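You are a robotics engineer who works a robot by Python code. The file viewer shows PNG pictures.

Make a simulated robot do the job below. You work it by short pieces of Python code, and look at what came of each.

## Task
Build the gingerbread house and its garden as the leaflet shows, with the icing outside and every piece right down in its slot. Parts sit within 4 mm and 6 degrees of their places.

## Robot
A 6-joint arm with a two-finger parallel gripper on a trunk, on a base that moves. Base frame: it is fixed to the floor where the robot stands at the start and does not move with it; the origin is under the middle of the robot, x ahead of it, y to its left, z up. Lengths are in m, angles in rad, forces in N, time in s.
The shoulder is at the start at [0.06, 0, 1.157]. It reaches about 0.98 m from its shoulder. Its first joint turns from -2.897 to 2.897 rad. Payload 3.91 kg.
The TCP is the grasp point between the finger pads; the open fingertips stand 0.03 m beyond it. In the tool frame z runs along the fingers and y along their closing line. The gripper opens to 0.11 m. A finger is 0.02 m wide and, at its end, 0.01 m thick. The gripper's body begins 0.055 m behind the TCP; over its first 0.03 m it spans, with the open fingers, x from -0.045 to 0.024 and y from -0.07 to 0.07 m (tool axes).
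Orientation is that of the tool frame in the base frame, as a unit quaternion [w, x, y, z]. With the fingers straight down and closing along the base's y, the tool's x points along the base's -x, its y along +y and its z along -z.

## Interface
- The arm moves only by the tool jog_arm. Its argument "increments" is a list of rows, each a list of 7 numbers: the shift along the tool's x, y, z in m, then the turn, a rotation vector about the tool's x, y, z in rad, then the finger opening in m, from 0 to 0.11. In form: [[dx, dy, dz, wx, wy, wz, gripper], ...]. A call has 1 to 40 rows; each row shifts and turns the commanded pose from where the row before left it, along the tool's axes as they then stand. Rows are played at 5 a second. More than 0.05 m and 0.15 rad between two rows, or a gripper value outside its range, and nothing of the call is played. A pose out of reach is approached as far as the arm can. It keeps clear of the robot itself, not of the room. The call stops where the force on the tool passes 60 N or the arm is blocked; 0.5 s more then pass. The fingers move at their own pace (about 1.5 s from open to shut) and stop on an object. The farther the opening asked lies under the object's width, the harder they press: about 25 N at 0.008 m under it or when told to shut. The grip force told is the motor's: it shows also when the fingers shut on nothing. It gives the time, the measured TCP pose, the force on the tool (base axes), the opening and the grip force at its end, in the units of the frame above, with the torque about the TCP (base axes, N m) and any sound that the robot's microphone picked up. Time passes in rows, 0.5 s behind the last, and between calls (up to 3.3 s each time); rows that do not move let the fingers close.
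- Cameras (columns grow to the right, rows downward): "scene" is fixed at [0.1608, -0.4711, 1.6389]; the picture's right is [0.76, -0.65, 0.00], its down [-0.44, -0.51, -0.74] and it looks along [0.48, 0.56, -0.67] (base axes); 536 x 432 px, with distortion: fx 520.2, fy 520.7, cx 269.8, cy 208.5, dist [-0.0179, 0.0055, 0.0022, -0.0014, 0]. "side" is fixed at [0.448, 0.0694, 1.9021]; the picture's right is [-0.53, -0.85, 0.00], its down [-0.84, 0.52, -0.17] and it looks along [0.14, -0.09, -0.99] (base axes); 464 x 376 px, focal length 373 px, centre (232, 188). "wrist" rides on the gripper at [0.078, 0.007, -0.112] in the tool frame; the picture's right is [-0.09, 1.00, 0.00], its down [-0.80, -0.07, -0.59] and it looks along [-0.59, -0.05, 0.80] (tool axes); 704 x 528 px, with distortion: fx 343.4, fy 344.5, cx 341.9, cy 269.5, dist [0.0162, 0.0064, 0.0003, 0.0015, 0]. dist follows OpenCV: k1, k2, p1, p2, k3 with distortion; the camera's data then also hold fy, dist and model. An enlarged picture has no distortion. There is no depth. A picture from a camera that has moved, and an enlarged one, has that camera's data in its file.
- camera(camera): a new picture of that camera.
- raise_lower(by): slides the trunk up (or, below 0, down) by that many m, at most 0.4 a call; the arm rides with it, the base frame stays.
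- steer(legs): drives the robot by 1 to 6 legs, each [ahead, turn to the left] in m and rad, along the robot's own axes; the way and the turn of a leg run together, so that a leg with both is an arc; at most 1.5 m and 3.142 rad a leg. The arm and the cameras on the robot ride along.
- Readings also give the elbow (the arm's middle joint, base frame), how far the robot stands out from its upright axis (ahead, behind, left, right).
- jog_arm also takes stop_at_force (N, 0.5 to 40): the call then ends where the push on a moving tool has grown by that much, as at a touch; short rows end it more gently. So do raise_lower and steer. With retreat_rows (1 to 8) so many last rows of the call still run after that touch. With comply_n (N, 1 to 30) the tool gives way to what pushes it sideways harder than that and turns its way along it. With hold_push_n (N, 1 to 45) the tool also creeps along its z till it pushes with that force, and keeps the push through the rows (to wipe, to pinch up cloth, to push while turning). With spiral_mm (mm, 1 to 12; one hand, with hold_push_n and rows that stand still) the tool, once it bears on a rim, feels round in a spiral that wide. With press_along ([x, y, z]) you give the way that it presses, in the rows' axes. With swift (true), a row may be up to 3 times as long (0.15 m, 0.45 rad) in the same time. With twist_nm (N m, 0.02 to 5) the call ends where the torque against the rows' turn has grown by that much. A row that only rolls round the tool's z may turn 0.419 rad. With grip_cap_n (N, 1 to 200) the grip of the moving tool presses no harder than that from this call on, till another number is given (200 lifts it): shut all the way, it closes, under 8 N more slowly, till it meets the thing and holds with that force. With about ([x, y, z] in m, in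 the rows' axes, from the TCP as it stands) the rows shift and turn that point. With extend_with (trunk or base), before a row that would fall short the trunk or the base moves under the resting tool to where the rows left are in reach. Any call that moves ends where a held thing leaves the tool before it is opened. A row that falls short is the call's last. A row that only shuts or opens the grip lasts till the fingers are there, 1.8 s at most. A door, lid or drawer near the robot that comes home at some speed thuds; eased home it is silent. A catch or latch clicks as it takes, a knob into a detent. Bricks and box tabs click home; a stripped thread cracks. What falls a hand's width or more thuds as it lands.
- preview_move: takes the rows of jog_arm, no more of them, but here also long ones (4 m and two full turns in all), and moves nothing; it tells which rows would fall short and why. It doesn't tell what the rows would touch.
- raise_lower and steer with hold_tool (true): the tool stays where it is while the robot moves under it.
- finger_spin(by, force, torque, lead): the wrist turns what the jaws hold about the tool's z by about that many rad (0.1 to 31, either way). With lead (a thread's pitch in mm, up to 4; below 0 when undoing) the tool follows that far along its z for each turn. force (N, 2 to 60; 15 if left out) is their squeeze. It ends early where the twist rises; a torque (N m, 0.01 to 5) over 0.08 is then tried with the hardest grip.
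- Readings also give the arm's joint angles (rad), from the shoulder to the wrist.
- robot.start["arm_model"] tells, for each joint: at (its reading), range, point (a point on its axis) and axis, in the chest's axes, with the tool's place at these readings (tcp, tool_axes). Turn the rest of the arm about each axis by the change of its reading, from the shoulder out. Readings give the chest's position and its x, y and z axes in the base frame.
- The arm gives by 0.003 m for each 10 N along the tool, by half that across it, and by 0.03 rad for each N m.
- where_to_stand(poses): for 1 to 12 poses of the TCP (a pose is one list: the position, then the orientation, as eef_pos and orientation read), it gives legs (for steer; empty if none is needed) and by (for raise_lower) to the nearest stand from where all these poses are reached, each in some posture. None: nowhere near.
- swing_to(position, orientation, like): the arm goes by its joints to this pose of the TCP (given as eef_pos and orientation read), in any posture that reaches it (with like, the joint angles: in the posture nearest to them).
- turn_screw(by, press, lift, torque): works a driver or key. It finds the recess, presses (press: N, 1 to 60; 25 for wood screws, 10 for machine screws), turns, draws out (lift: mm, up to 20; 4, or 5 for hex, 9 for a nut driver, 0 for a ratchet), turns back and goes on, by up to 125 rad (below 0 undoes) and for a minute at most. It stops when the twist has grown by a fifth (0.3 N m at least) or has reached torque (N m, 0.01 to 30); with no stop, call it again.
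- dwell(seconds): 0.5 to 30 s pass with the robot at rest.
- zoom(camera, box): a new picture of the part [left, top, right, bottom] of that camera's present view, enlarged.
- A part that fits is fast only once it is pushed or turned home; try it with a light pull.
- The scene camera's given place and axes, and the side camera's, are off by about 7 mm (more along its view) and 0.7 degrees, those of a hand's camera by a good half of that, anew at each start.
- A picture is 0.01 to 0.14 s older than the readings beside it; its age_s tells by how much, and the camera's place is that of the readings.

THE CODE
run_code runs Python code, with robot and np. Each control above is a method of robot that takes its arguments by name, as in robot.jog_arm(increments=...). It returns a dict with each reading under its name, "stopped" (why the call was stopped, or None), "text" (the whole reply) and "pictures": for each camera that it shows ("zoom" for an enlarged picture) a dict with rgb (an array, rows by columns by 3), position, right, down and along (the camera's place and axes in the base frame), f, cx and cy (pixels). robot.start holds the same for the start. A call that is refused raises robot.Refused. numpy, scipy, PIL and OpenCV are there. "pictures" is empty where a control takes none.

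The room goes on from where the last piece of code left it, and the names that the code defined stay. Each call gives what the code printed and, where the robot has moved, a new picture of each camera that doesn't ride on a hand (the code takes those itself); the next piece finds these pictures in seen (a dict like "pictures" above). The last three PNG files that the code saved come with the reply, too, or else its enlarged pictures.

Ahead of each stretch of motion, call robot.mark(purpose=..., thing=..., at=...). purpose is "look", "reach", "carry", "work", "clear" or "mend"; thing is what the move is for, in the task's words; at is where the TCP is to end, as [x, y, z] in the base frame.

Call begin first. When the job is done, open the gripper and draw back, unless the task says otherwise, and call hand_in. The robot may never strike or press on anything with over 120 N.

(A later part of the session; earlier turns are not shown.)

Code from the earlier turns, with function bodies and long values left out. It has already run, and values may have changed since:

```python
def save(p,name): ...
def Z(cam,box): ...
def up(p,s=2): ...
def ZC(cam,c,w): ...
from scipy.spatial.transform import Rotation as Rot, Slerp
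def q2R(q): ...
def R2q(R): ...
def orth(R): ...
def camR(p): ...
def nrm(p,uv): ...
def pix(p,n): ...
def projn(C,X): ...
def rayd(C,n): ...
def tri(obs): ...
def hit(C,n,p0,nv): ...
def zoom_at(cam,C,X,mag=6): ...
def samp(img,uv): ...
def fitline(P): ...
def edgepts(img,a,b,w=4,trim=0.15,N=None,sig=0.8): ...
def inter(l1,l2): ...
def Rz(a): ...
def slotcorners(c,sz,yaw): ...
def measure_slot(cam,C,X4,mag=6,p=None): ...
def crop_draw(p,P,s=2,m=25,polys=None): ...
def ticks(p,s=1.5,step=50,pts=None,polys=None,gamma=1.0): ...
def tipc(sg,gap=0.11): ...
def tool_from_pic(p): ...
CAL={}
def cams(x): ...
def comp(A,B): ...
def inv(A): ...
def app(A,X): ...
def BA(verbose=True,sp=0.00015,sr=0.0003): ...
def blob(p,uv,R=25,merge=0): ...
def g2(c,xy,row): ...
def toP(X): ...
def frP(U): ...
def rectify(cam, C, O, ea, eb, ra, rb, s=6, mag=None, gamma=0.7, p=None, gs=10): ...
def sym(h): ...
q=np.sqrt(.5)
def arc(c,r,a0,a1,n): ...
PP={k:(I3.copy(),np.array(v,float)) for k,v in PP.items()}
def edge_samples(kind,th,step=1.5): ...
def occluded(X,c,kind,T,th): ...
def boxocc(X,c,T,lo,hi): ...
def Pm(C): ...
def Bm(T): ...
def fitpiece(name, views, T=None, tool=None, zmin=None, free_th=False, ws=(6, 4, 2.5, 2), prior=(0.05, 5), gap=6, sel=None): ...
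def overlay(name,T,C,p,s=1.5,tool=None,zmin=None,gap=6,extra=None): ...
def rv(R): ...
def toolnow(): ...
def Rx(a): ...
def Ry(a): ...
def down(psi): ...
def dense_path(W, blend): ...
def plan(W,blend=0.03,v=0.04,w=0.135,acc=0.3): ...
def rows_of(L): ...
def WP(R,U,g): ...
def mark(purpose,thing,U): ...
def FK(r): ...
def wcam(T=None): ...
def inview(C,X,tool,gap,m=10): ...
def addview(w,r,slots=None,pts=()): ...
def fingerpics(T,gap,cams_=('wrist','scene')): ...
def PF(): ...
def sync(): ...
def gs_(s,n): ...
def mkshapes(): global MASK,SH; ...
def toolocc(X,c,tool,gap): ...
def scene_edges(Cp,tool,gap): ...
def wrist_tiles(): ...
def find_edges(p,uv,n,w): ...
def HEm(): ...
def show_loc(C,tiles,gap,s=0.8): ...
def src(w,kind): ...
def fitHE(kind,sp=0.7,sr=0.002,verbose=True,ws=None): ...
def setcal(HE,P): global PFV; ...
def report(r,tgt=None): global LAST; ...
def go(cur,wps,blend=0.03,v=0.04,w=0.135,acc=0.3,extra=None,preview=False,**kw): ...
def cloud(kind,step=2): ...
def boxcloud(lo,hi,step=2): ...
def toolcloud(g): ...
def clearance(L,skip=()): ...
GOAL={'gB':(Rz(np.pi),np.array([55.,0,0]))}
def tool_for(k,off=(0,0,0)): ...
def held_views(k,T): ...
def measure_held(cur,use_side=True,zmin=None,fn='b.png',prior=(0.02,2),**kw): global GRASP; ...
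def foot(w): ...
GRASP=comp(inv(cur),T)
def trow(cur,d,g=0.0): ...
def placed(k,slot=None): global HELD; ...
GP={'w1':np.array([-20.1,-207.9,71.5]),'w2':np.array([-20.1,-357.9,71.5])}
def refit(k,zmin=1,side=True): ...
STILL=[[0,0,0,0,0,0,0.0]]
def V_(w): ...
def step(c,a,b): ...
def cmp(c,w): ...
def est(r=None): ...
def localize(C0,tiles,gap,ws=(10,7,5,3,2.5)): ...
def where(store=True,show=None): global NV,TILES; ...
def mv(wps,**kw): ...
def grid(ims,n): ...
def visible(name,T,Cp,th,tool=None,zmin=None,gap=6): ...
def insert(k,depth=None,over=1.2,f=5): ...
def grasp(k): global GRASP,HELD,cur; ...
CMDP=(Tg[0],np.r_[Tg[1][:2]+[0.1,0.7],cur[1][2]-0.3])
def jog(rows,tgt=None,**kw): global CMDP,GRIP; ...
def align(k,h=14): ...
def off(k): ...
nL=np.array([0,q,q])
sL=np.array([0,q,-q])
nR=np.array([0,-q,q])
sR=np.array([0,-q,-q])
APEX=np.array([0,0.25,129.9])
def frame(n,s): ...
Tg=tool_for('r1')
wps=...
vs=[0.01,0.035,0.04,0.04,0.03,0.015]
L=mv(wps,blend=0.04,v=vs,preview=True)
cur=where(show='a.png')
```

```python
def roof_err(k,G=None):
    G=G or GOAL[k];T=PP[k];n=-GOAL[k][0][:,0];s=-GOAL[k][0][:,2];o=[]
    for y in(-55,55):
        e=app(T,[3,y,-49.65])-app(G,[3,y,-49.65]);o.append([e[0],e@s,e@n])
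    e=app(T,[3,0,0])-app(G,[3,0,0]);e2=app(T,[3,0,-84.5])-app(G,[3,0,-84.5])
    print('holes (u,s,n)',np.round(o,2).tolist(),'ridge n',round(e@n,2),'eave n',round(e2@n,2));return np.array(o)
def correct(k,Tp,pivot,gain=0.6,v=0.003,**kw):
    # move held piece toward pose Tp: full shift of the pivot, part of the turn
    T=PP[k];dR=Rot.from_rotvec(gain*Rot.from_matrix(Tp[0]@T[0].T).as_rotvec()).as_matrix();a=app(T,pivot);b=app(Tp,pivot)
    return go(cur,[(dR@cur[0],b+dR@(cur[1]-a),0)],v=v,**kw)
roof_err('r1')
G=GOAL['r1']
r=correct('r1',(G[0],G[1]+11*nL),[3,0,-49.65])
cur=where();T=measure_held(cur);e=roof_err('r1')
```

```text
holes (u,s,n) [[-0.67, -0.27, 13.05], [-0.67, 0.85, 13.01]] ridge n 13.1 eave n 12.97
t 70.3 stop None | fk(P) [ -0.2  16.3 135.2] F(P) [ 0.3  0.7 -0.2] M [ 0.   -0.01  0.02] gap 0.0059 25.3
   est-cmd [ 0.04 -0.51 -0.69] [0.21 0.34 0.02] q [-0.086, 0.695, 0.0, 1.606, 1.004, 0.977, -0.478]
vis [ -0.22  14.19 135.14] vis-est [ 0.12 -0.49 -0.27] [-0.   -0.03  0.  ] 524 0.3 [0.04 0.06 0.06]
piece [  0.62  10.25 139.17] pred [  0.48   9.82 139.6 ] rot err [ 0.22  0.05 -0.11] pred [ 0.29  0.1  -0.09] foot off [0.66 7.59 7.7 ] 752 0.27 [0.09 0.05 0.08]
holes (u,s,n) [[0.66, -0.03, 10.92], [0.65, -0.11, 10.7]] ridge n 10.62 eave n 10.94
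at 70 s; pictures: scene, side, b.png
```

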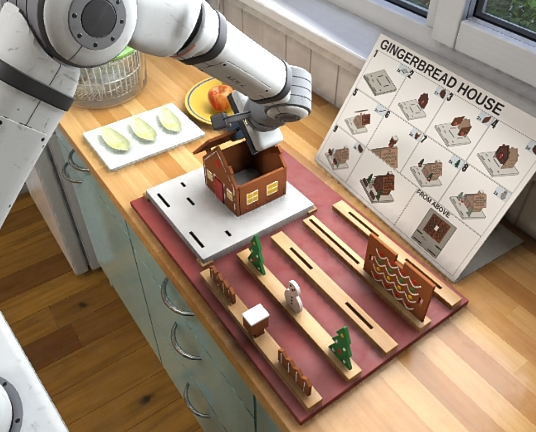

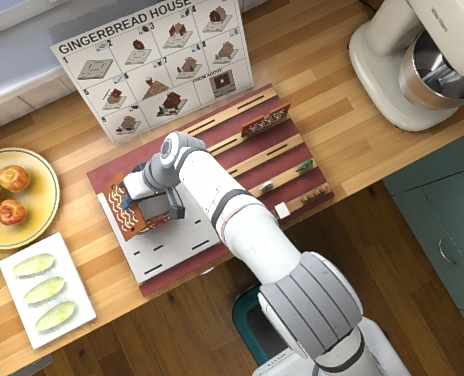

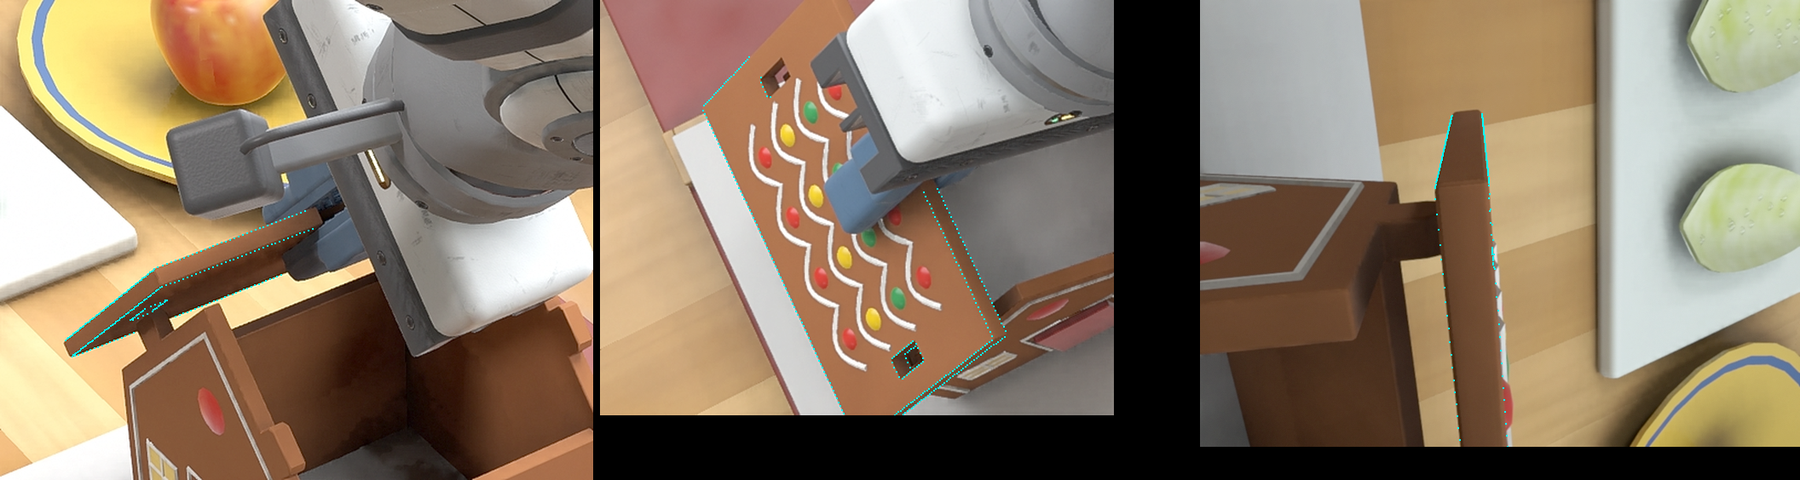

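```python
rows=[trow(CMDP,np.array([-0.5,0,0])-0.6*nL)]+[trow(CMDP,-1.2*nL)]*3+[trow(CMDP,-1.9*nL+0.1*sL)]*4
r=jog(rows,stop_at_force=4)
cur=where();T=measure_held(cur);e=roof_err('r1')
```

```text
t 72.4 stop None | fk(P) [ -0.81   8.   127.86] F(P) [-0.   1.7  0.7] M [-0.02 -0.03 -0.02] gap 0.0059 25.2
   est-cmd [-0.86 -0.45  0.49] [ 0.22  0.27 -0.  ] q [-0.072, 0.702, 0.0, 1.618, 1.011, 0.974, -0.506]
vis [ -1.09   6.7  127.42] vis-est [ 0.65  0.02 -0.55] [ 0.02  0.09 -0.02] 418 0.53 [0.08 0.06 0.19]
piece [ -0.78   2.75 131.49] pred [ -0.24   2.77 131.44] rot err [ 0.21 -0.02 -0.2 ] pred [ 0.25  0.1  -0.16] foot off [-0.65  0.08  0.02] 667 0.29 [0.09 0.06 0.1 ]
holes (u,s,n) [[-0.65, 0.2, 0.19], [-0.65, -0.09, -0.05]] ridge n -0.11 eave n 0.19
at 72 s; pictures: scene, side, b.png
```

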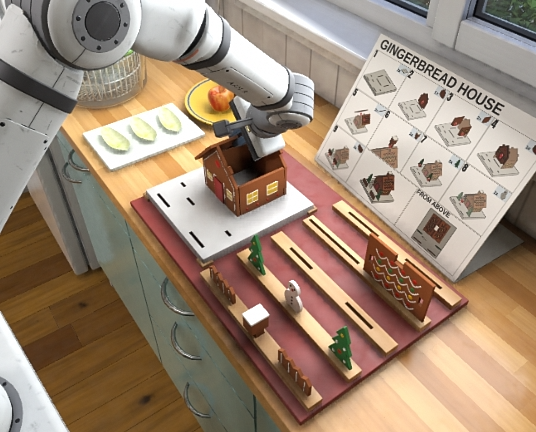

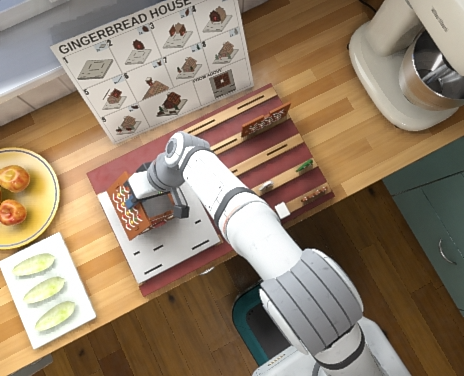

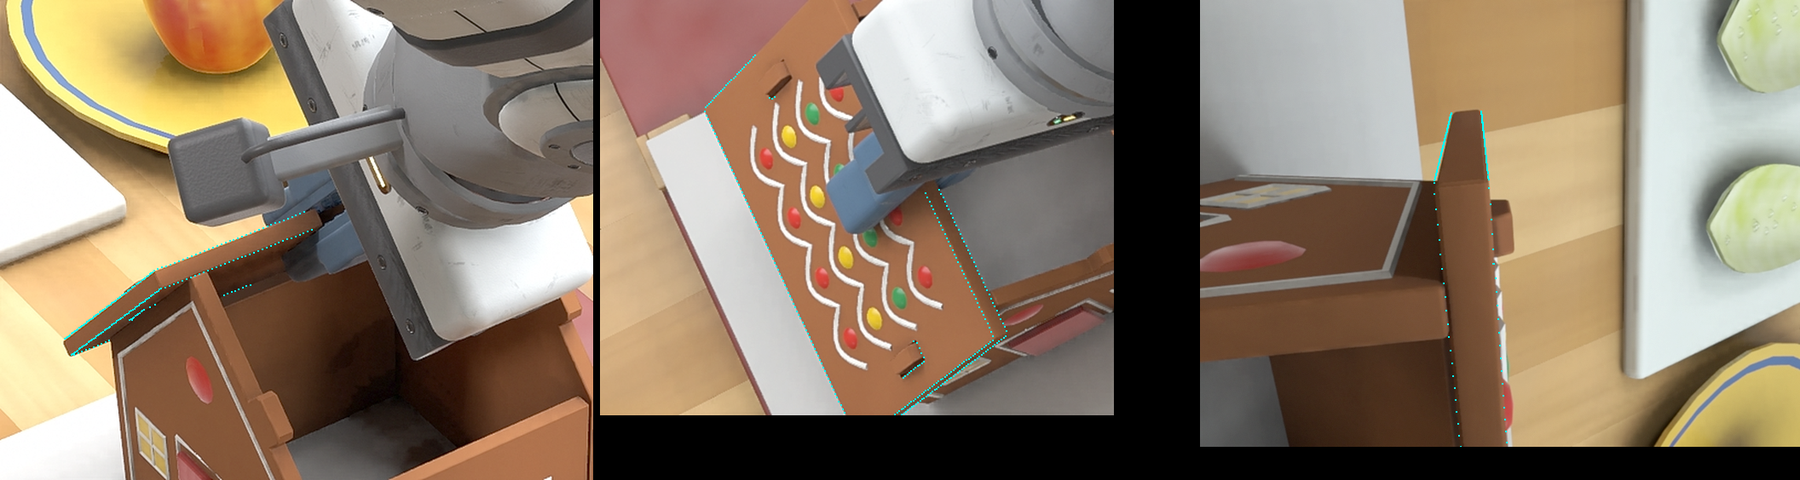

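```python
placed('r1')
GP['r2']=np.array([55,-357.9+21,94.6])
wps=[(CMDP[0],CMDP[1]-62*sL,0.024),(down(-90),GP['r2']+[0,0,85],0.028),(down(-90),GP['r2'],0.024)]
mark('clear','left roof panel',wps[0][1])
r=jog([[0,0,0,0,0,0,0.024]])
L=mv(wps,blend=[0.015,0.035],v=[0.02,0.04,0.025],preview=True);clearance(L)
cur=where();refit('r1');roof_err('r1');up(TILES[1],0.7).save('a.png')
```

```text
t 73.2 stop None | fk(P) [ -0.4    6.55 126.83] F(P) [ 0.7  0.4 -0.1] M [0.02 0.   0.  ] gap 0.0239 0.1
    {'mean force': [0.21, 0.4, 0.44]}
   est-cmd [-0.41 -1.42 -1.64] [0.17 0.26 0.02] q [-0.07, 0.703, 0.0, 1.618, 1.009, 0.974, -0.508]
22 every row is in reach
T:r1 9 | T:r1 9 | T:r1 9 | T:r1 11 | T:r1 26 | T:r1 36 | T:r1 50 |  |  |  |  |  |  |  |  |  |  |  | T:r2 55 | T:r2 32 | T:r2 11 | T:r2 9 | T:r2 9
vis [ -1.76   5.4  127.49] vis-est [-0.47 -0.31  1.66] [0.03 0.03 0.04] 566 0.51 [0.04 0.05 0.03]
r1 [  0.09   2.8  131.01] [ 0.07 -0.07 -0.16] 502 0.24
holes (u,s,n) [[0.23, 0.58, -0.29], [0.23, 0.26, -0.41]] ridge n -0.41 eave n -0.31
at 73 s; pictures: scene, side, a.png
```

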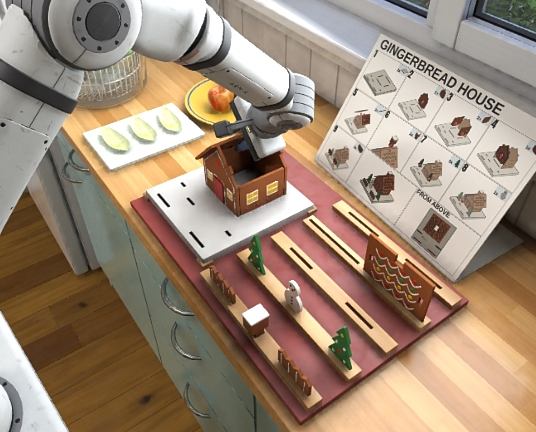

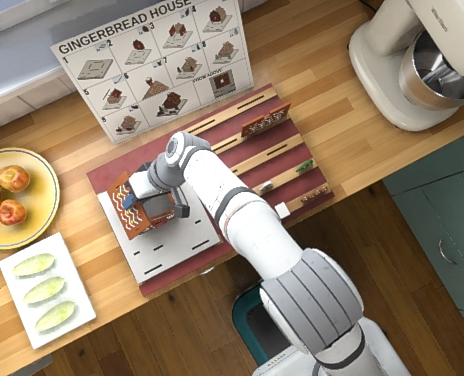

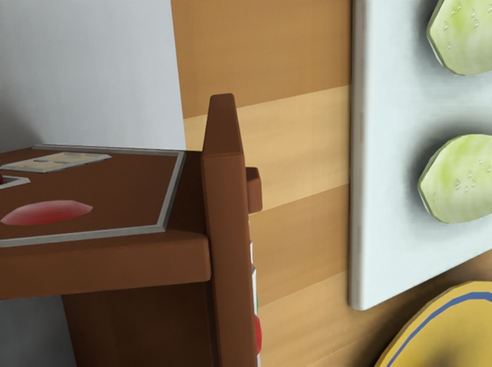

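```python
mark('reach','roof panel',GP['r2'])
r=mv(wps,blend=[0.015,0.035],v=[0.02,0.04,0.025])
cur=where();print(rv(cur[0]@down(-90).T));refit('gB');refit('gF');refit('r1');roof_err('r1')
grid([up(TILES[4],0.8)]+[overlay('r1',PP['r1'],C,p,1.1) for C,p in held_views('r1',PP['r1'])],3).save('a.png')
```

```text
t 77.9 stop None | fk(P) [  56.25 -335.71   94.6 ] F(P) [0.6 0.1 0.3] M [-0.01  0.02  0.01] gap 0.0239 0.0
   est-cmd [ 0.31 -0.27  0.08] [-0.16  0.1   0.35] q [0.251, 0.794, 0.0, 1.351, -0.003, 0.997, 1.401]
vis [  55.52 -335.78   94.17] vis-est [ 0.21  1.38 -0.51] [0.01 0.04 0.01] 348 0.32 [0.05 0.12 0.12]
[-0.1422  0.1455  0.3607]
gB [55.15 -0.6  -0.2 ] [-0.19  0.24 -0.05] 387 0.22
gF [-54.82  -0.34  -0.41] [-0.27  0.08 -0.07] 459 0.23
r1 [  0.07   2.85 131.  ] [ 0.03 -0.07 -0.21] 774 0.24
holes (u,s,n) [[0.24, 0.66, -0.26], [0.23, 0.28, -0.45]] ridge n -0.39 eave n -0.34
at 78 s; pictures: scene, side, a.png
```

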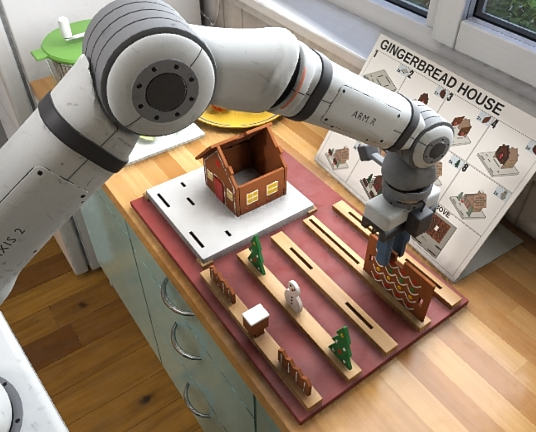

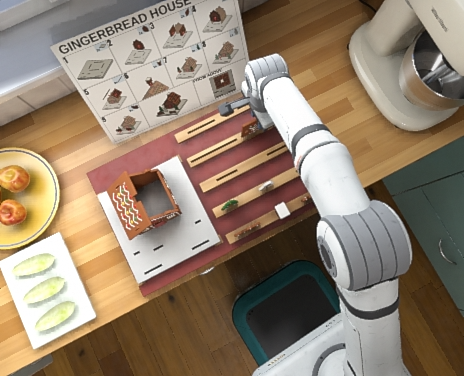

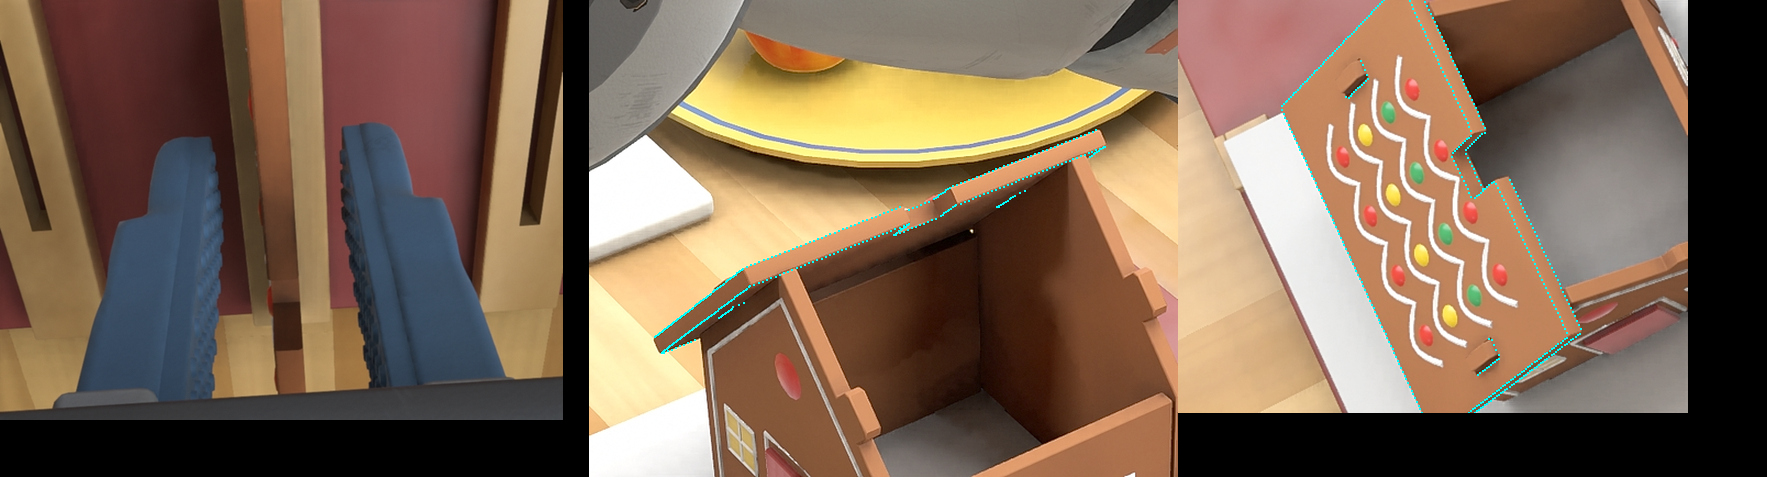

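```python
grasp('r2')
APEX=np.array([0.2,-0.25,129.9])
for k in('gB','gF'): PP[k]=(GOAL[k][0],np.array([GOAL[k][1][0]+0.15,-0.25,-0.1]))
GOAL['r1']=(frame(nL,sL),APEX+3*nL+0.6*sL);GOAL['r2']=(frame(nR,sR),APEX+3*nR+0.6*sR)
def hang(th,lift=0):
    R=Rx(np.radians(th))@GOAL['r2'][0];p=APEX+50.2*sR+((84.85-50.2)*np.tan(np.radians(th))+lift)*nR
    return (R,p-R@np.array([3,0,-49.65]))
H=hang(8);P_=PP['r2'];PP['r2']=H;roof_err('r2');PP['r2']=P_
Tg=comp(H,inv(GRASP));print(Tg)
clearance([WP(Tg[0],Tg[1],0)])
wps=[(CMDP[0],CMDP[1]+[0,0,22],0),(CMDP[0],CMDP[1]+[0,0,70],0),(Tg[0],Tg[1]+75*nR,0),(Tg[0],Tg[1]+11*nR,0)]
vs=[0.01,0.03,0.04,0.02]
L=mv(wps,blend=0.035,v=vs,w=0.12,preview=True);clearance(L)
```

```text
t 78.7 stop None | fk(P) [  55.95 -336.01   93.31] F(P) [-0.4 -0.8 -0.1] M [-0.    0.04 -0.02] gap 0.0056 25.0
    {'mean force': [0.08, 0.22, 0.01]}
   est-cmd [ 0.36 -0.34 -0.59] [-0.19  0.17  0.39] q [0.251, 0.796, 0.0, 1.351, -0.005, 0.997, 1.401]
vis [  55.11 -335.89   93.06] vis-est [-0.25  1.35 -0.95] [ 0.01 -0.   -0.01] 112 0.47 [0.33 0.22 0.27]
[-21.9363  -0.1942  11.7094]
holes (u,s,n) [[-0.0, -0.05, 4.87], [0.0, -0.05, 4.87]] ridge n 11.78 eave n 0.02
(array([[-1.    ,  0.    ,  0.0025],
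       [-0.0015,  0.798 , -0.6026],
       [-0.002 , -0.6026, -0.798 ]]), array([-21.7657,  -4.6759, 148.6003]))
T:r1 2 H:gB 1
24 every row is in reach
 |  |  |  |  |  |  |  |  |  |  |  |  |  H:t1 57 |  H:t1 49 |  H:t1 44 |  H:t1 44 |  H:t1 49 |  H:t1 56 |  |  | T:r1 53 H:gF 48 | T:r1 33 H:gF 28 | T:r1 17 H:gF 12 | T:r1 12 H:gF 6
at 79 s; pictures: scene, side, a.png
```

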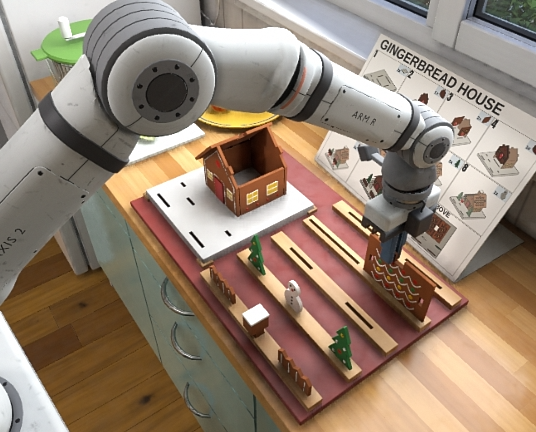

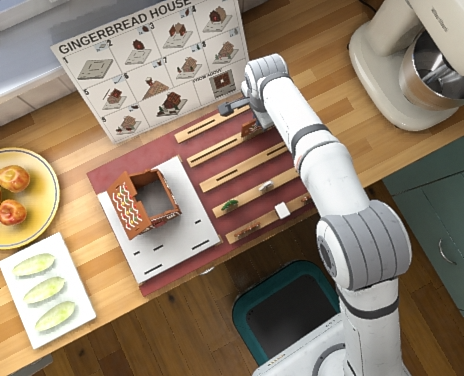

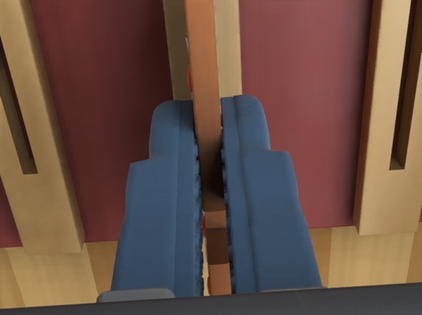

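```python
mark('carry','right roof panel',Tg[1])
r=mv(wps,blend=0.035,v=vs,w=0.12,extra=STILL)
cur=where(show='a.png');T=measure_held(cur,ws=(8,5,3,2));print(GRASP);roof_err('r2',H)
```

```text
t 84.0 stop None | fk(P) [-20.47 -11.79 156.54] F(P) [-0.2  0.1  0. ] M [ 0.02 -0.01 -0.01] gap 0.0055 25.0
   est-cmd [ 0.4   0.3  -0.91] [ 0.02 -0.16  0.01] q [-0.464, 0.792, 0.0, 1.293, -0.546, 1.447, 0.728]
vis [-21.7  -11.46 156.11] vis-est [-0.33  0.7   0.64] [-0.02  0.03  0.01] 566 0.26 [0.05 0.06 0.04]
piece [  0.4  -18.79 146.47] pred [  0.29 -18.49 146.87] rot err [ 7.87 -0.12 -0.07] pred [ 8.   -0.13  0.03] foot off [  0.23 -10.82  10.36] 1052 0.28 [0.05 0.04 0.05]
(array([[-0.0011,  1.    , -0.0038],
       [ 1.    ,  0.0011,  0.0012],
       [ 0.0012, -0.0038, -1.    ]]), array([-22.0398,  -0.0082,  12.2114]))
holes (u,s,n) [[0.24, -0.06, 10.31], [0.24, -0.01, 10.06]] ridge n 10.07 eave n 10.26
at 84 s; pictures: scene, side, a.png, b.png
```

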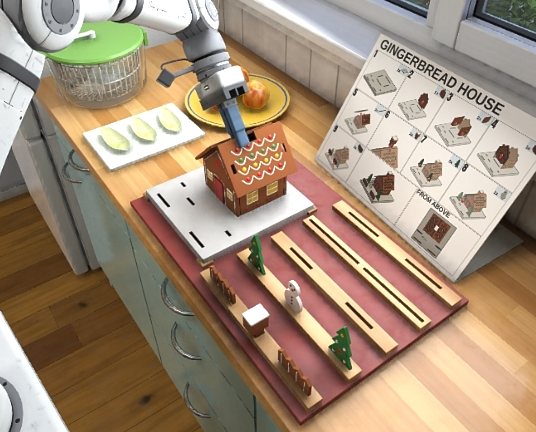

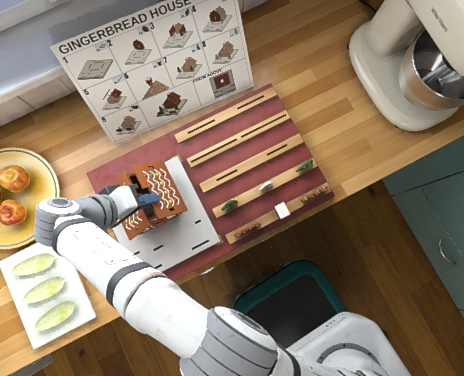

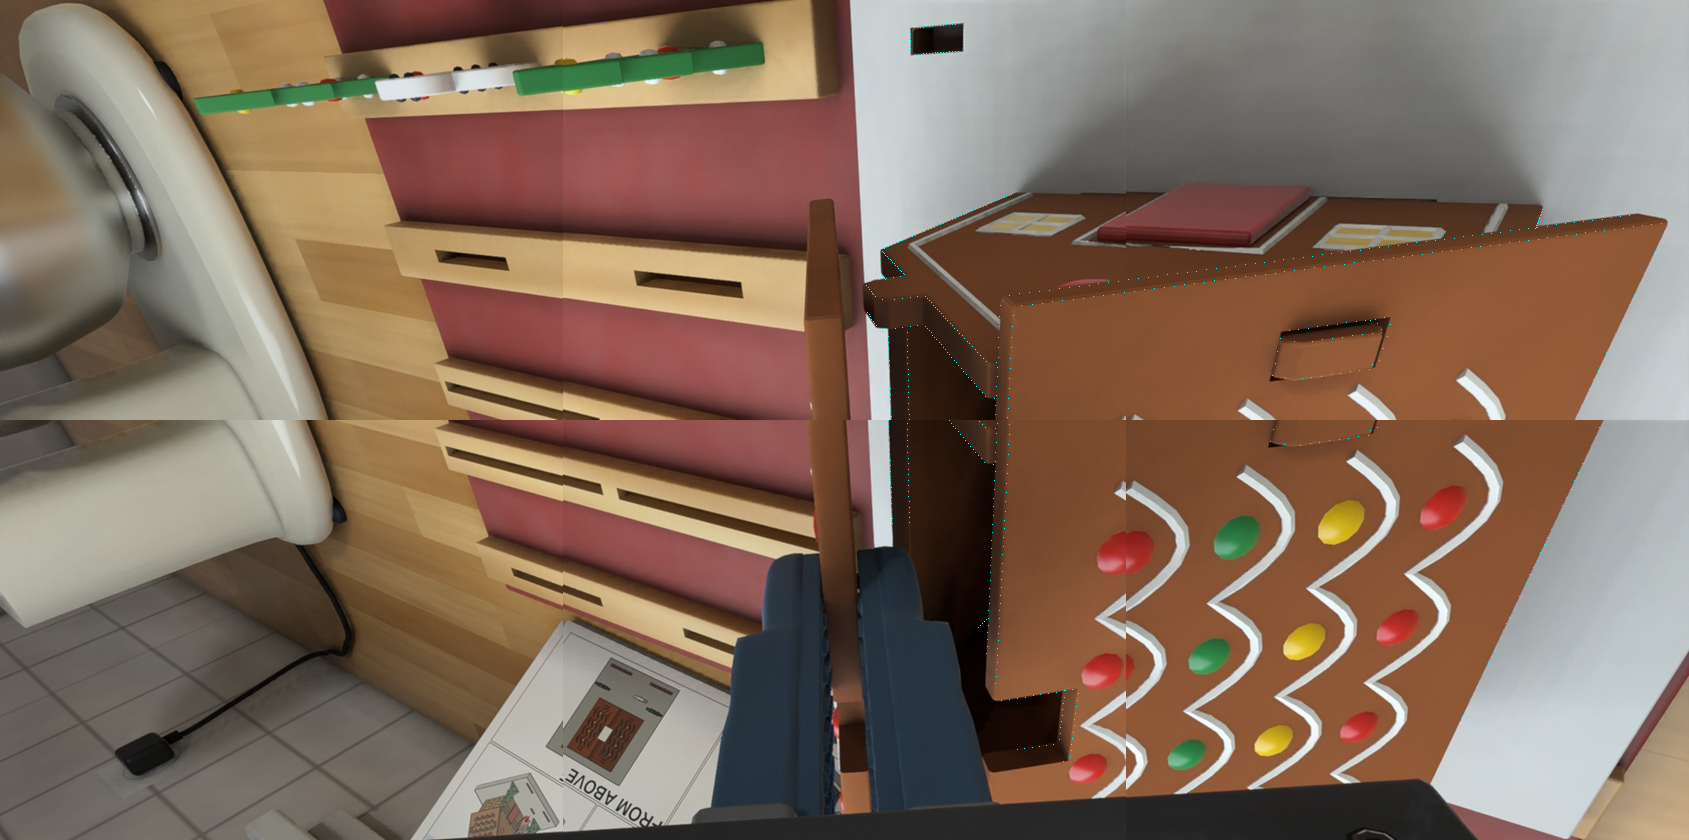

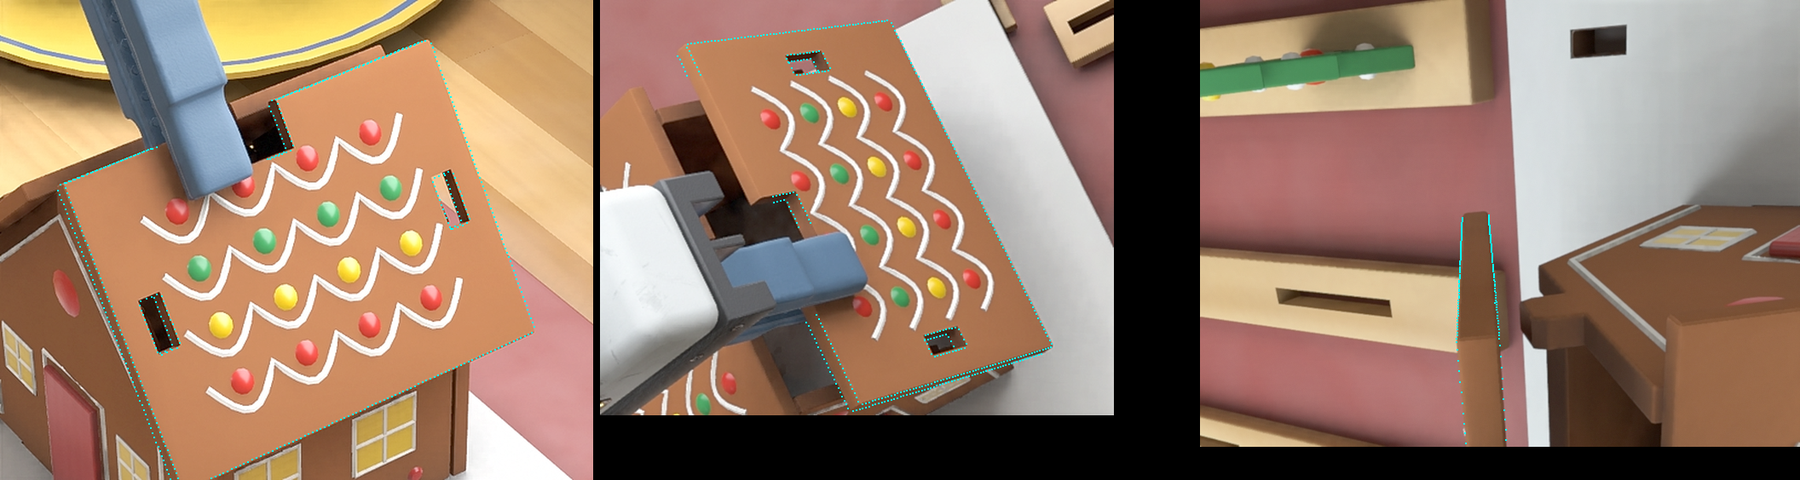

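```python
rows=[trow(CMDP,np.array([-0.1,0,0])-2*nR)]*2+[trow(CMDP,-1.5*nR)]*4
r=jog(rows,stop_at_force=3)
cur=where();T=measure_held(cur);print(GRASP[1]);roof_err('r2',H);roof_err('r2')
grid([up(zoom_at('wrist',Bm(comp(cur,HEm())),frP([-32,0,135]),5),1),up(zoom_at('scene',CAL['scene'],frP([-50,-25,110]),10),1.3)],2).save('a.png')
```

```text
t 85.5 stop None | fk(P) [-21.18  -5.31 148.8 ] F(P) [-1.2 -0.3 -0.8] M [0.04 0.01 0.05] gap 0.0055 25.4
   est-cmd [ 0.95 -0.71 -0.92] [-0.   -0.08  0.15] q [-0.473, 0.808, 0.0, 1.285, -0.543, 1.445, 0.737]
vis [-22.12  -5.09 148.5 ] vis-est [-1.11  1.    0.11] [-0.02  0.05 -0.06] 486 0.24 [0.05 0.05 0.04]
piece [ -0.15 -12.36 138.9 ] pred [ -0.04 -12.39 138.81] rot err [ 7.82 -0.03 -0.01] pred [ 7.85 -0.02 -0.01] foot off [-0.34 -4.42  2.82] 986 0.27 [0.05 0.04 0.05]
[-21.9277  -0.0316  12.1245]
holes (u,s,n) [[-0.33, 0.77, 0.35], [-0.33, 0.79, 0.3]] ridge n 0.17 eave n 0.43
holes (u,s,n) [[-0.33, 0.72, 5.22], [-0.33, 0.74, 5.17]] ridge n 11.95 eave n 0.45
at 86 s; pictures: scene, side, b.png, a.png
```

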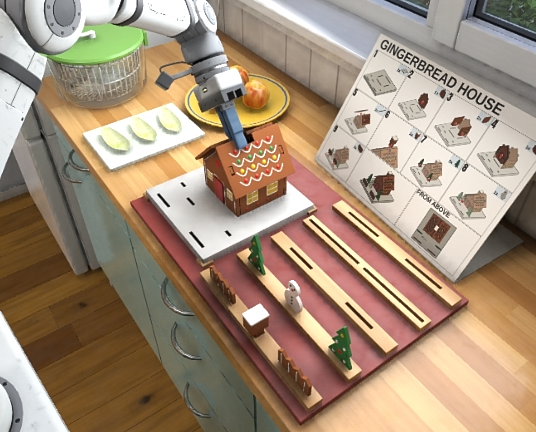

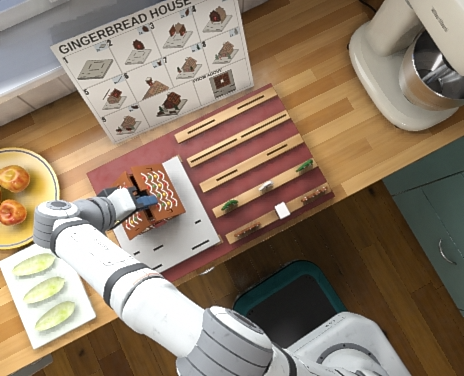

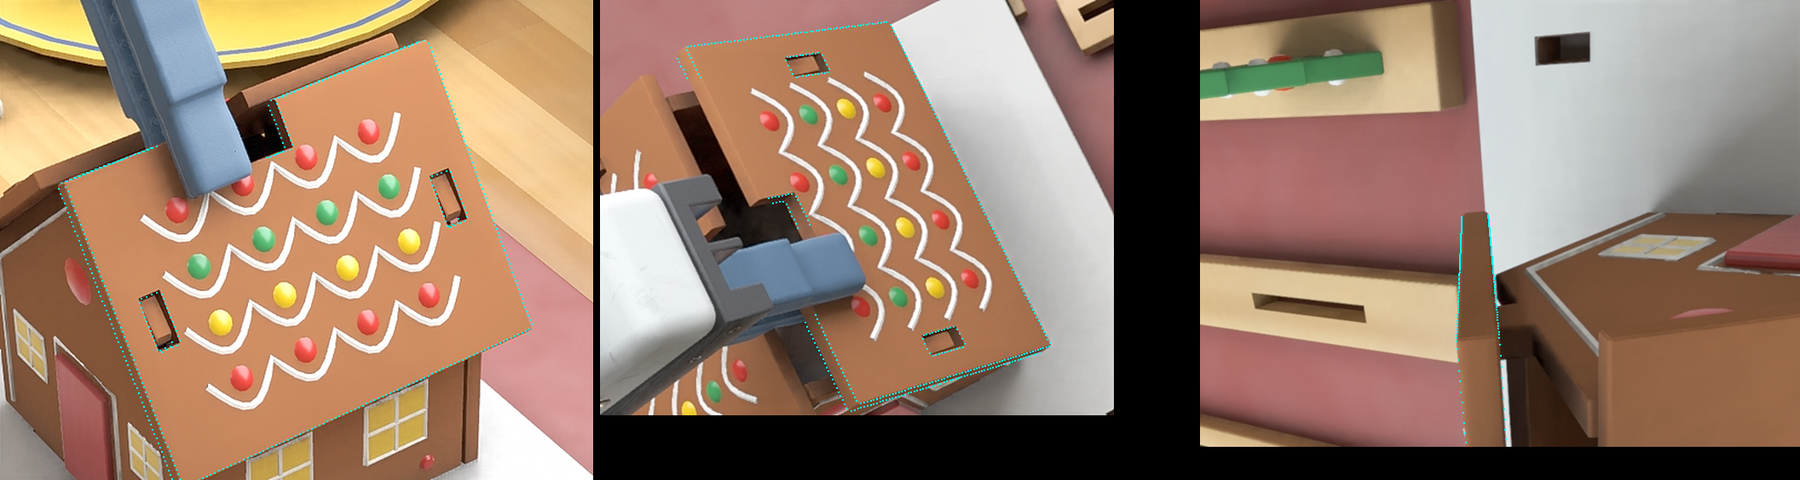

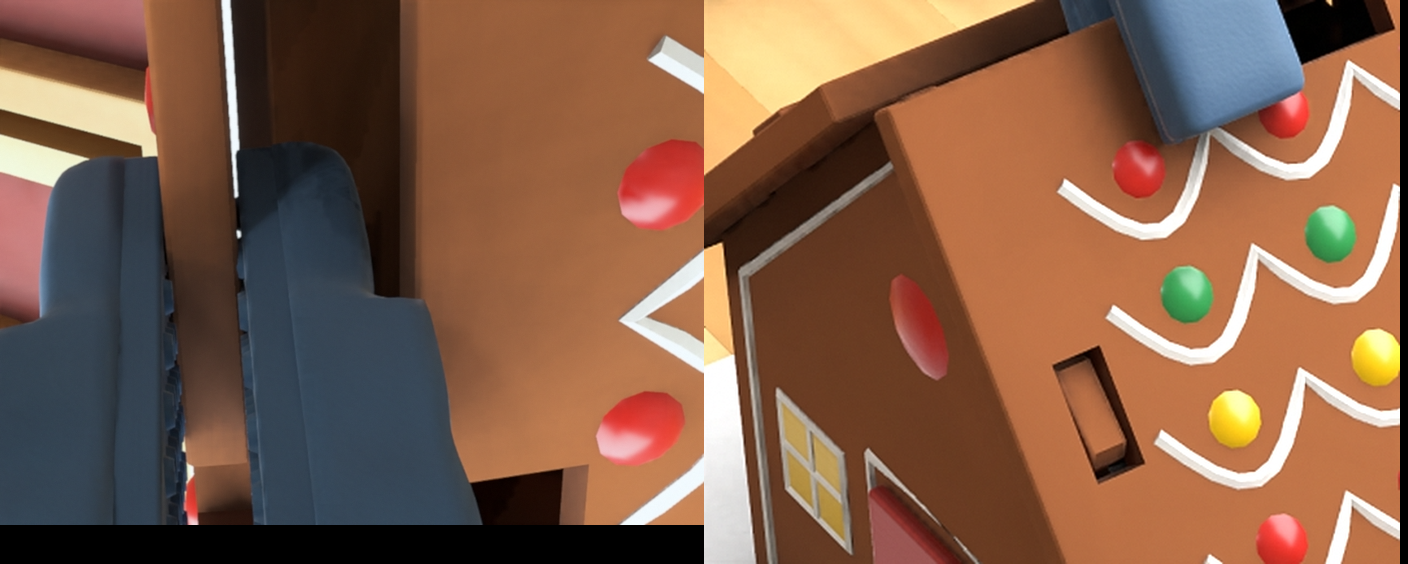

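```python
mark('clear','right roof panel',app(CMDP,[0,-1,-32]))
r=jog([[0,-0.0012,0,0,0,0,0.012],[0,0,0,0,0,0,0.012]])
cur=where();T=measure_held(cur,gap=12,ws=(10,7,4,2.5,2),prior=(0.05,4));roof_err('r2')
grid([up(zoom_at('wrist',Bm(comp(cur,HEm())),frP([-32,0,135]),5),1),up(zoom_at('scene',CAL['scene'],frP([-50,-25,110]),10),1.3)],2).save('a.png')
```

```text
t 86.2 stop None | fk(P) [-21.86  -5.83 149.24] F(P) [ 0.2 -0.3  0.2] M [-0.    0.03  0.04] gap 0.0126 0.4
   est-cmd [-0.8  -0.74 -1.02] [ 0.04 -0.04  0.02] q [-0.473, 0.806, 0.0, 1.288, -0.543, 1.445, 0.737]
vis [-22.41  -5.9  149.31] vis-est [0.36 1.18 0.3 ] [-0.01  0.01  0.01] 451 0.26 [0.05 0.06 0.04]
piece [ -0.39 -10.99 137.74] pred [ -0.44 -13.18 139.7 ] rot err [ 6.88 -0.01 -0.13] pred [ 7.87 -0.03 -0.06] foot off [-0.66 -3.71  2.16] 1168 0.31 [0.04 0.03 0.04]
holes (u,s,n) [[-0.66, 0.82, 4.31], [-0.66, 0.65, 4.12]] ridge n 10.16 eave n 0.04
at 86 s; pictures: scene, side, b.png, a.png
```

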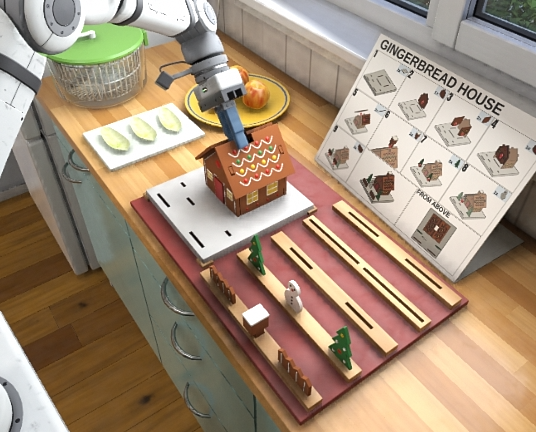

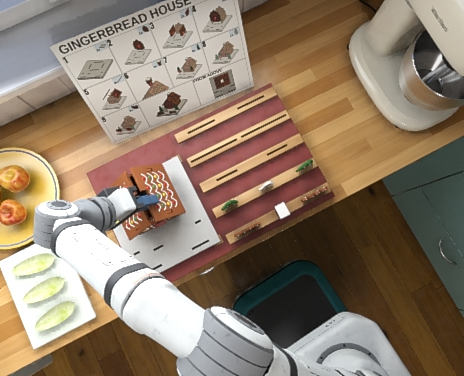

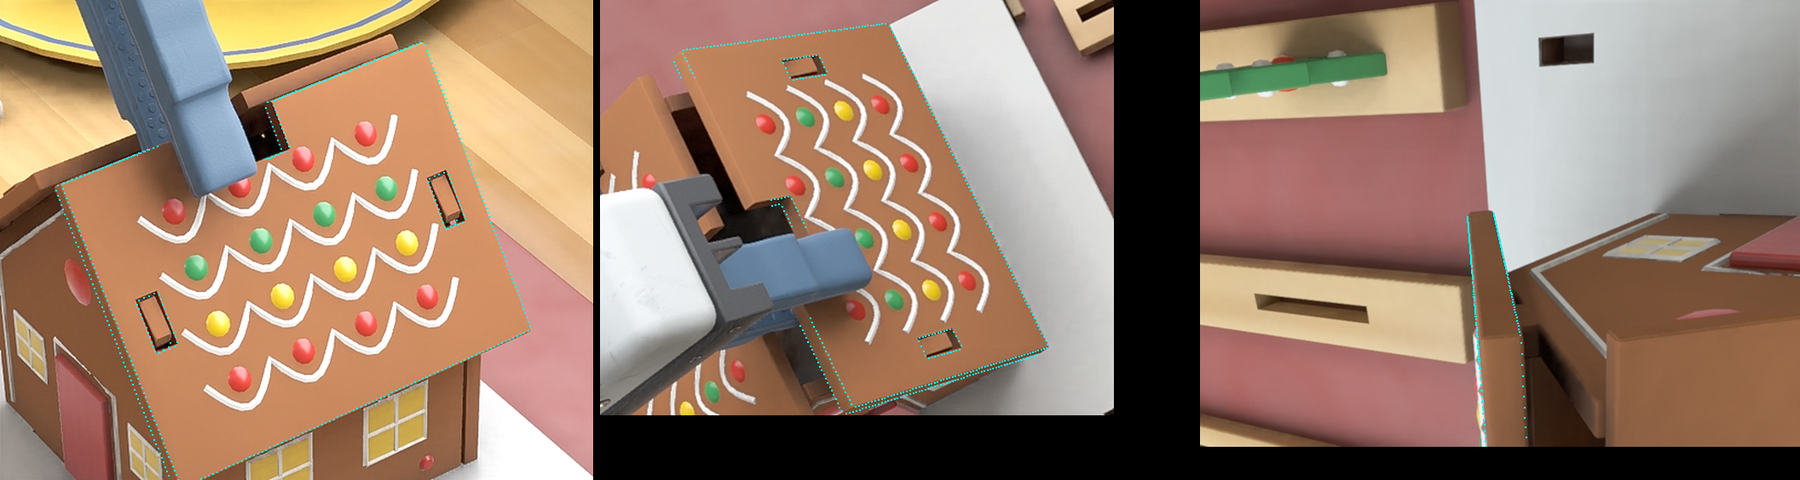

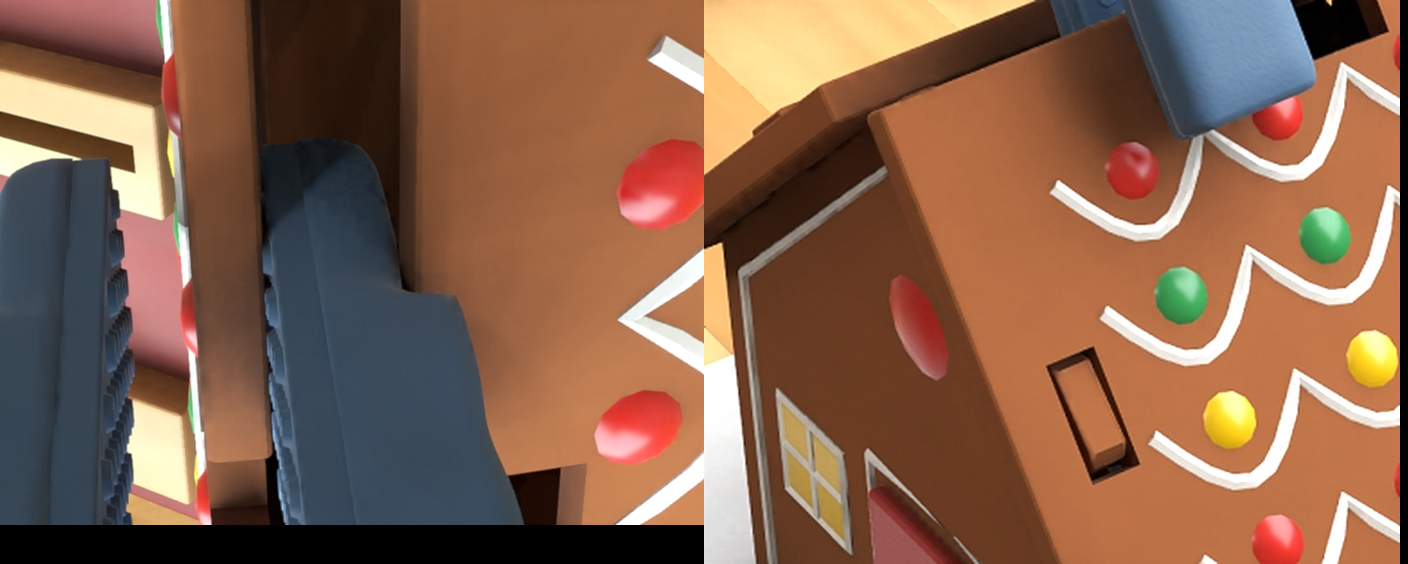

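```python
rows=[[0,-0.0003,-0.002,0,0,0,0.012]]+[[0,-0.0001,-0.004,0,0,0,0.012]]*5+[[0,0,-0.007,0,0,0,0.012]]*2
r=jog(rows)
placed('r2');PP['r2']=(GOAL['r2'][0],GOAL['r2'][1]+0.6*sR)
cur=where();refit('r2');roof_err('r2');refit('r1');roof_err('r1')
grid([up(TILES[1],1)]+[overlay('r2',PP['r2'],C,p,1.2,tool=cur,gap=12) for C,p in held_views('r2',PP['r2'])],3).save('a.png')
```

```text
t 88.3 stop None | fk(P) [-21.38  14.81 178.57] F(P) [ 0.3  0.3 -0.7] M [ 0.   -0.03 -0.03] gap 0.0125 0.1
   est-cmd [ 0.48 -0.62  0.13] [0.02 0.07 0.02] q [-0.499, 0.806, 0.0, 1.203, -0.529, 1.531, 0.712]
vis [-21.94  15.51 179.14] vis-est [-0.36  1.42 -0.23] [-0.03 -0.01  0.08] 650 0.53 [0.07 0.08 0.06]
r2 [ -0.42  -3.52 130.87] [-0.29  0.07 -0.2 ] 796 0.25
holes (u,s,n) [[-0.78, 1.22, 0.35], [-0.78, 0.85, 0.16]] ridge n -0.0 eave n 0.43
r1 [ -0.07   2.72 130.95] [ 0.09 -0.13 -0.28] 553 0.25
holes (u,s,n) [[-0.02, 1.04, 0.02], [-0.03, 0.48, -0.18]] ridge n -0.16 eave n -0.02
at 88 s; pictures: scene, side, a.png
```

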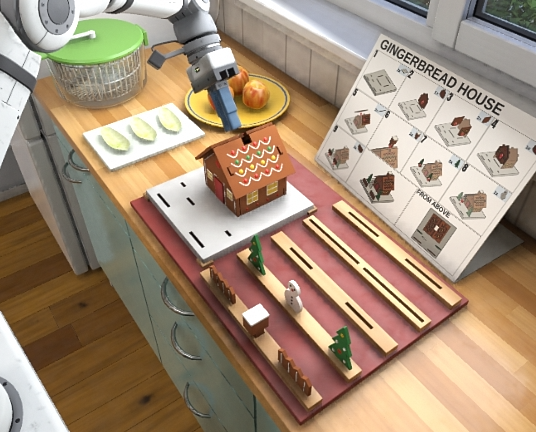

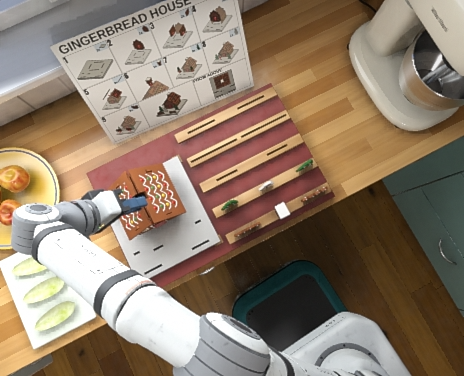

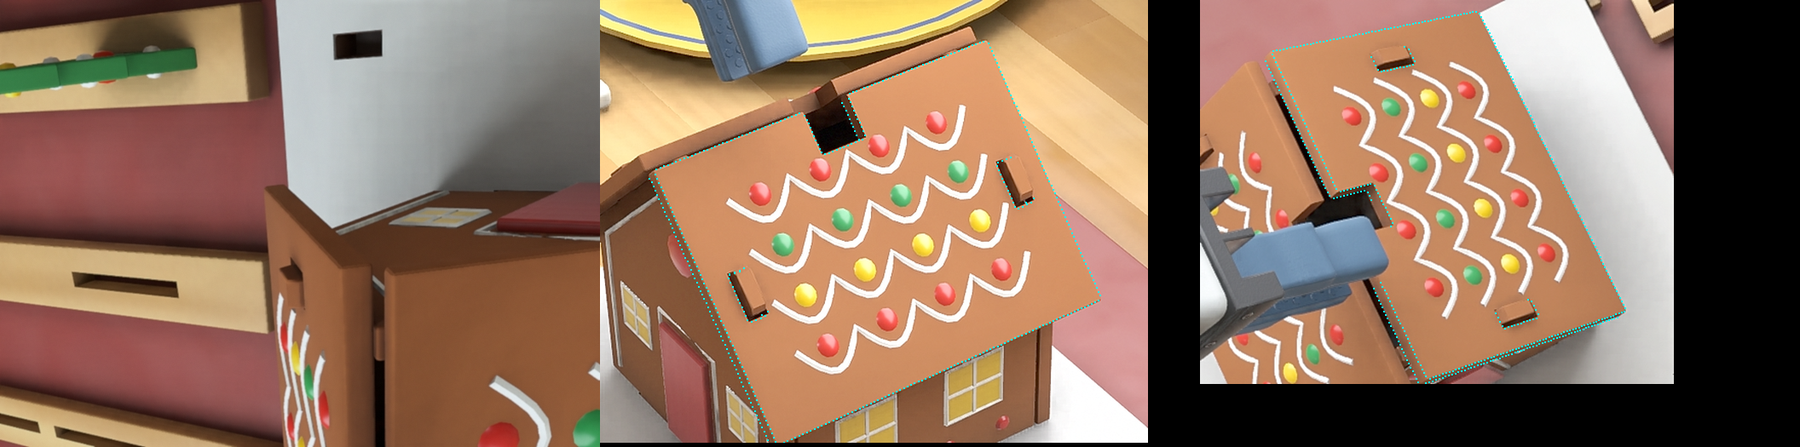

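```python
CZ={c:zoom_at(c,CAL[c],frP([-170,-283,15]),m) for c,m in(('scene',10),('side',14))}
grid([ticks(CZ[c],1.6,gamma=0.6) for c in CZ],2).save('a.png')
grid([up(ZC('scene',(395,148),34),1.5),up(ZC('scene',(415,137),20),1.5),up(ZC('scene',(481,191),20),1.5),up(ZC('side',(223,82),24),1.6)],2).save('b.png')
```

```text
at 88 s; pictures: a.png, b.png
```

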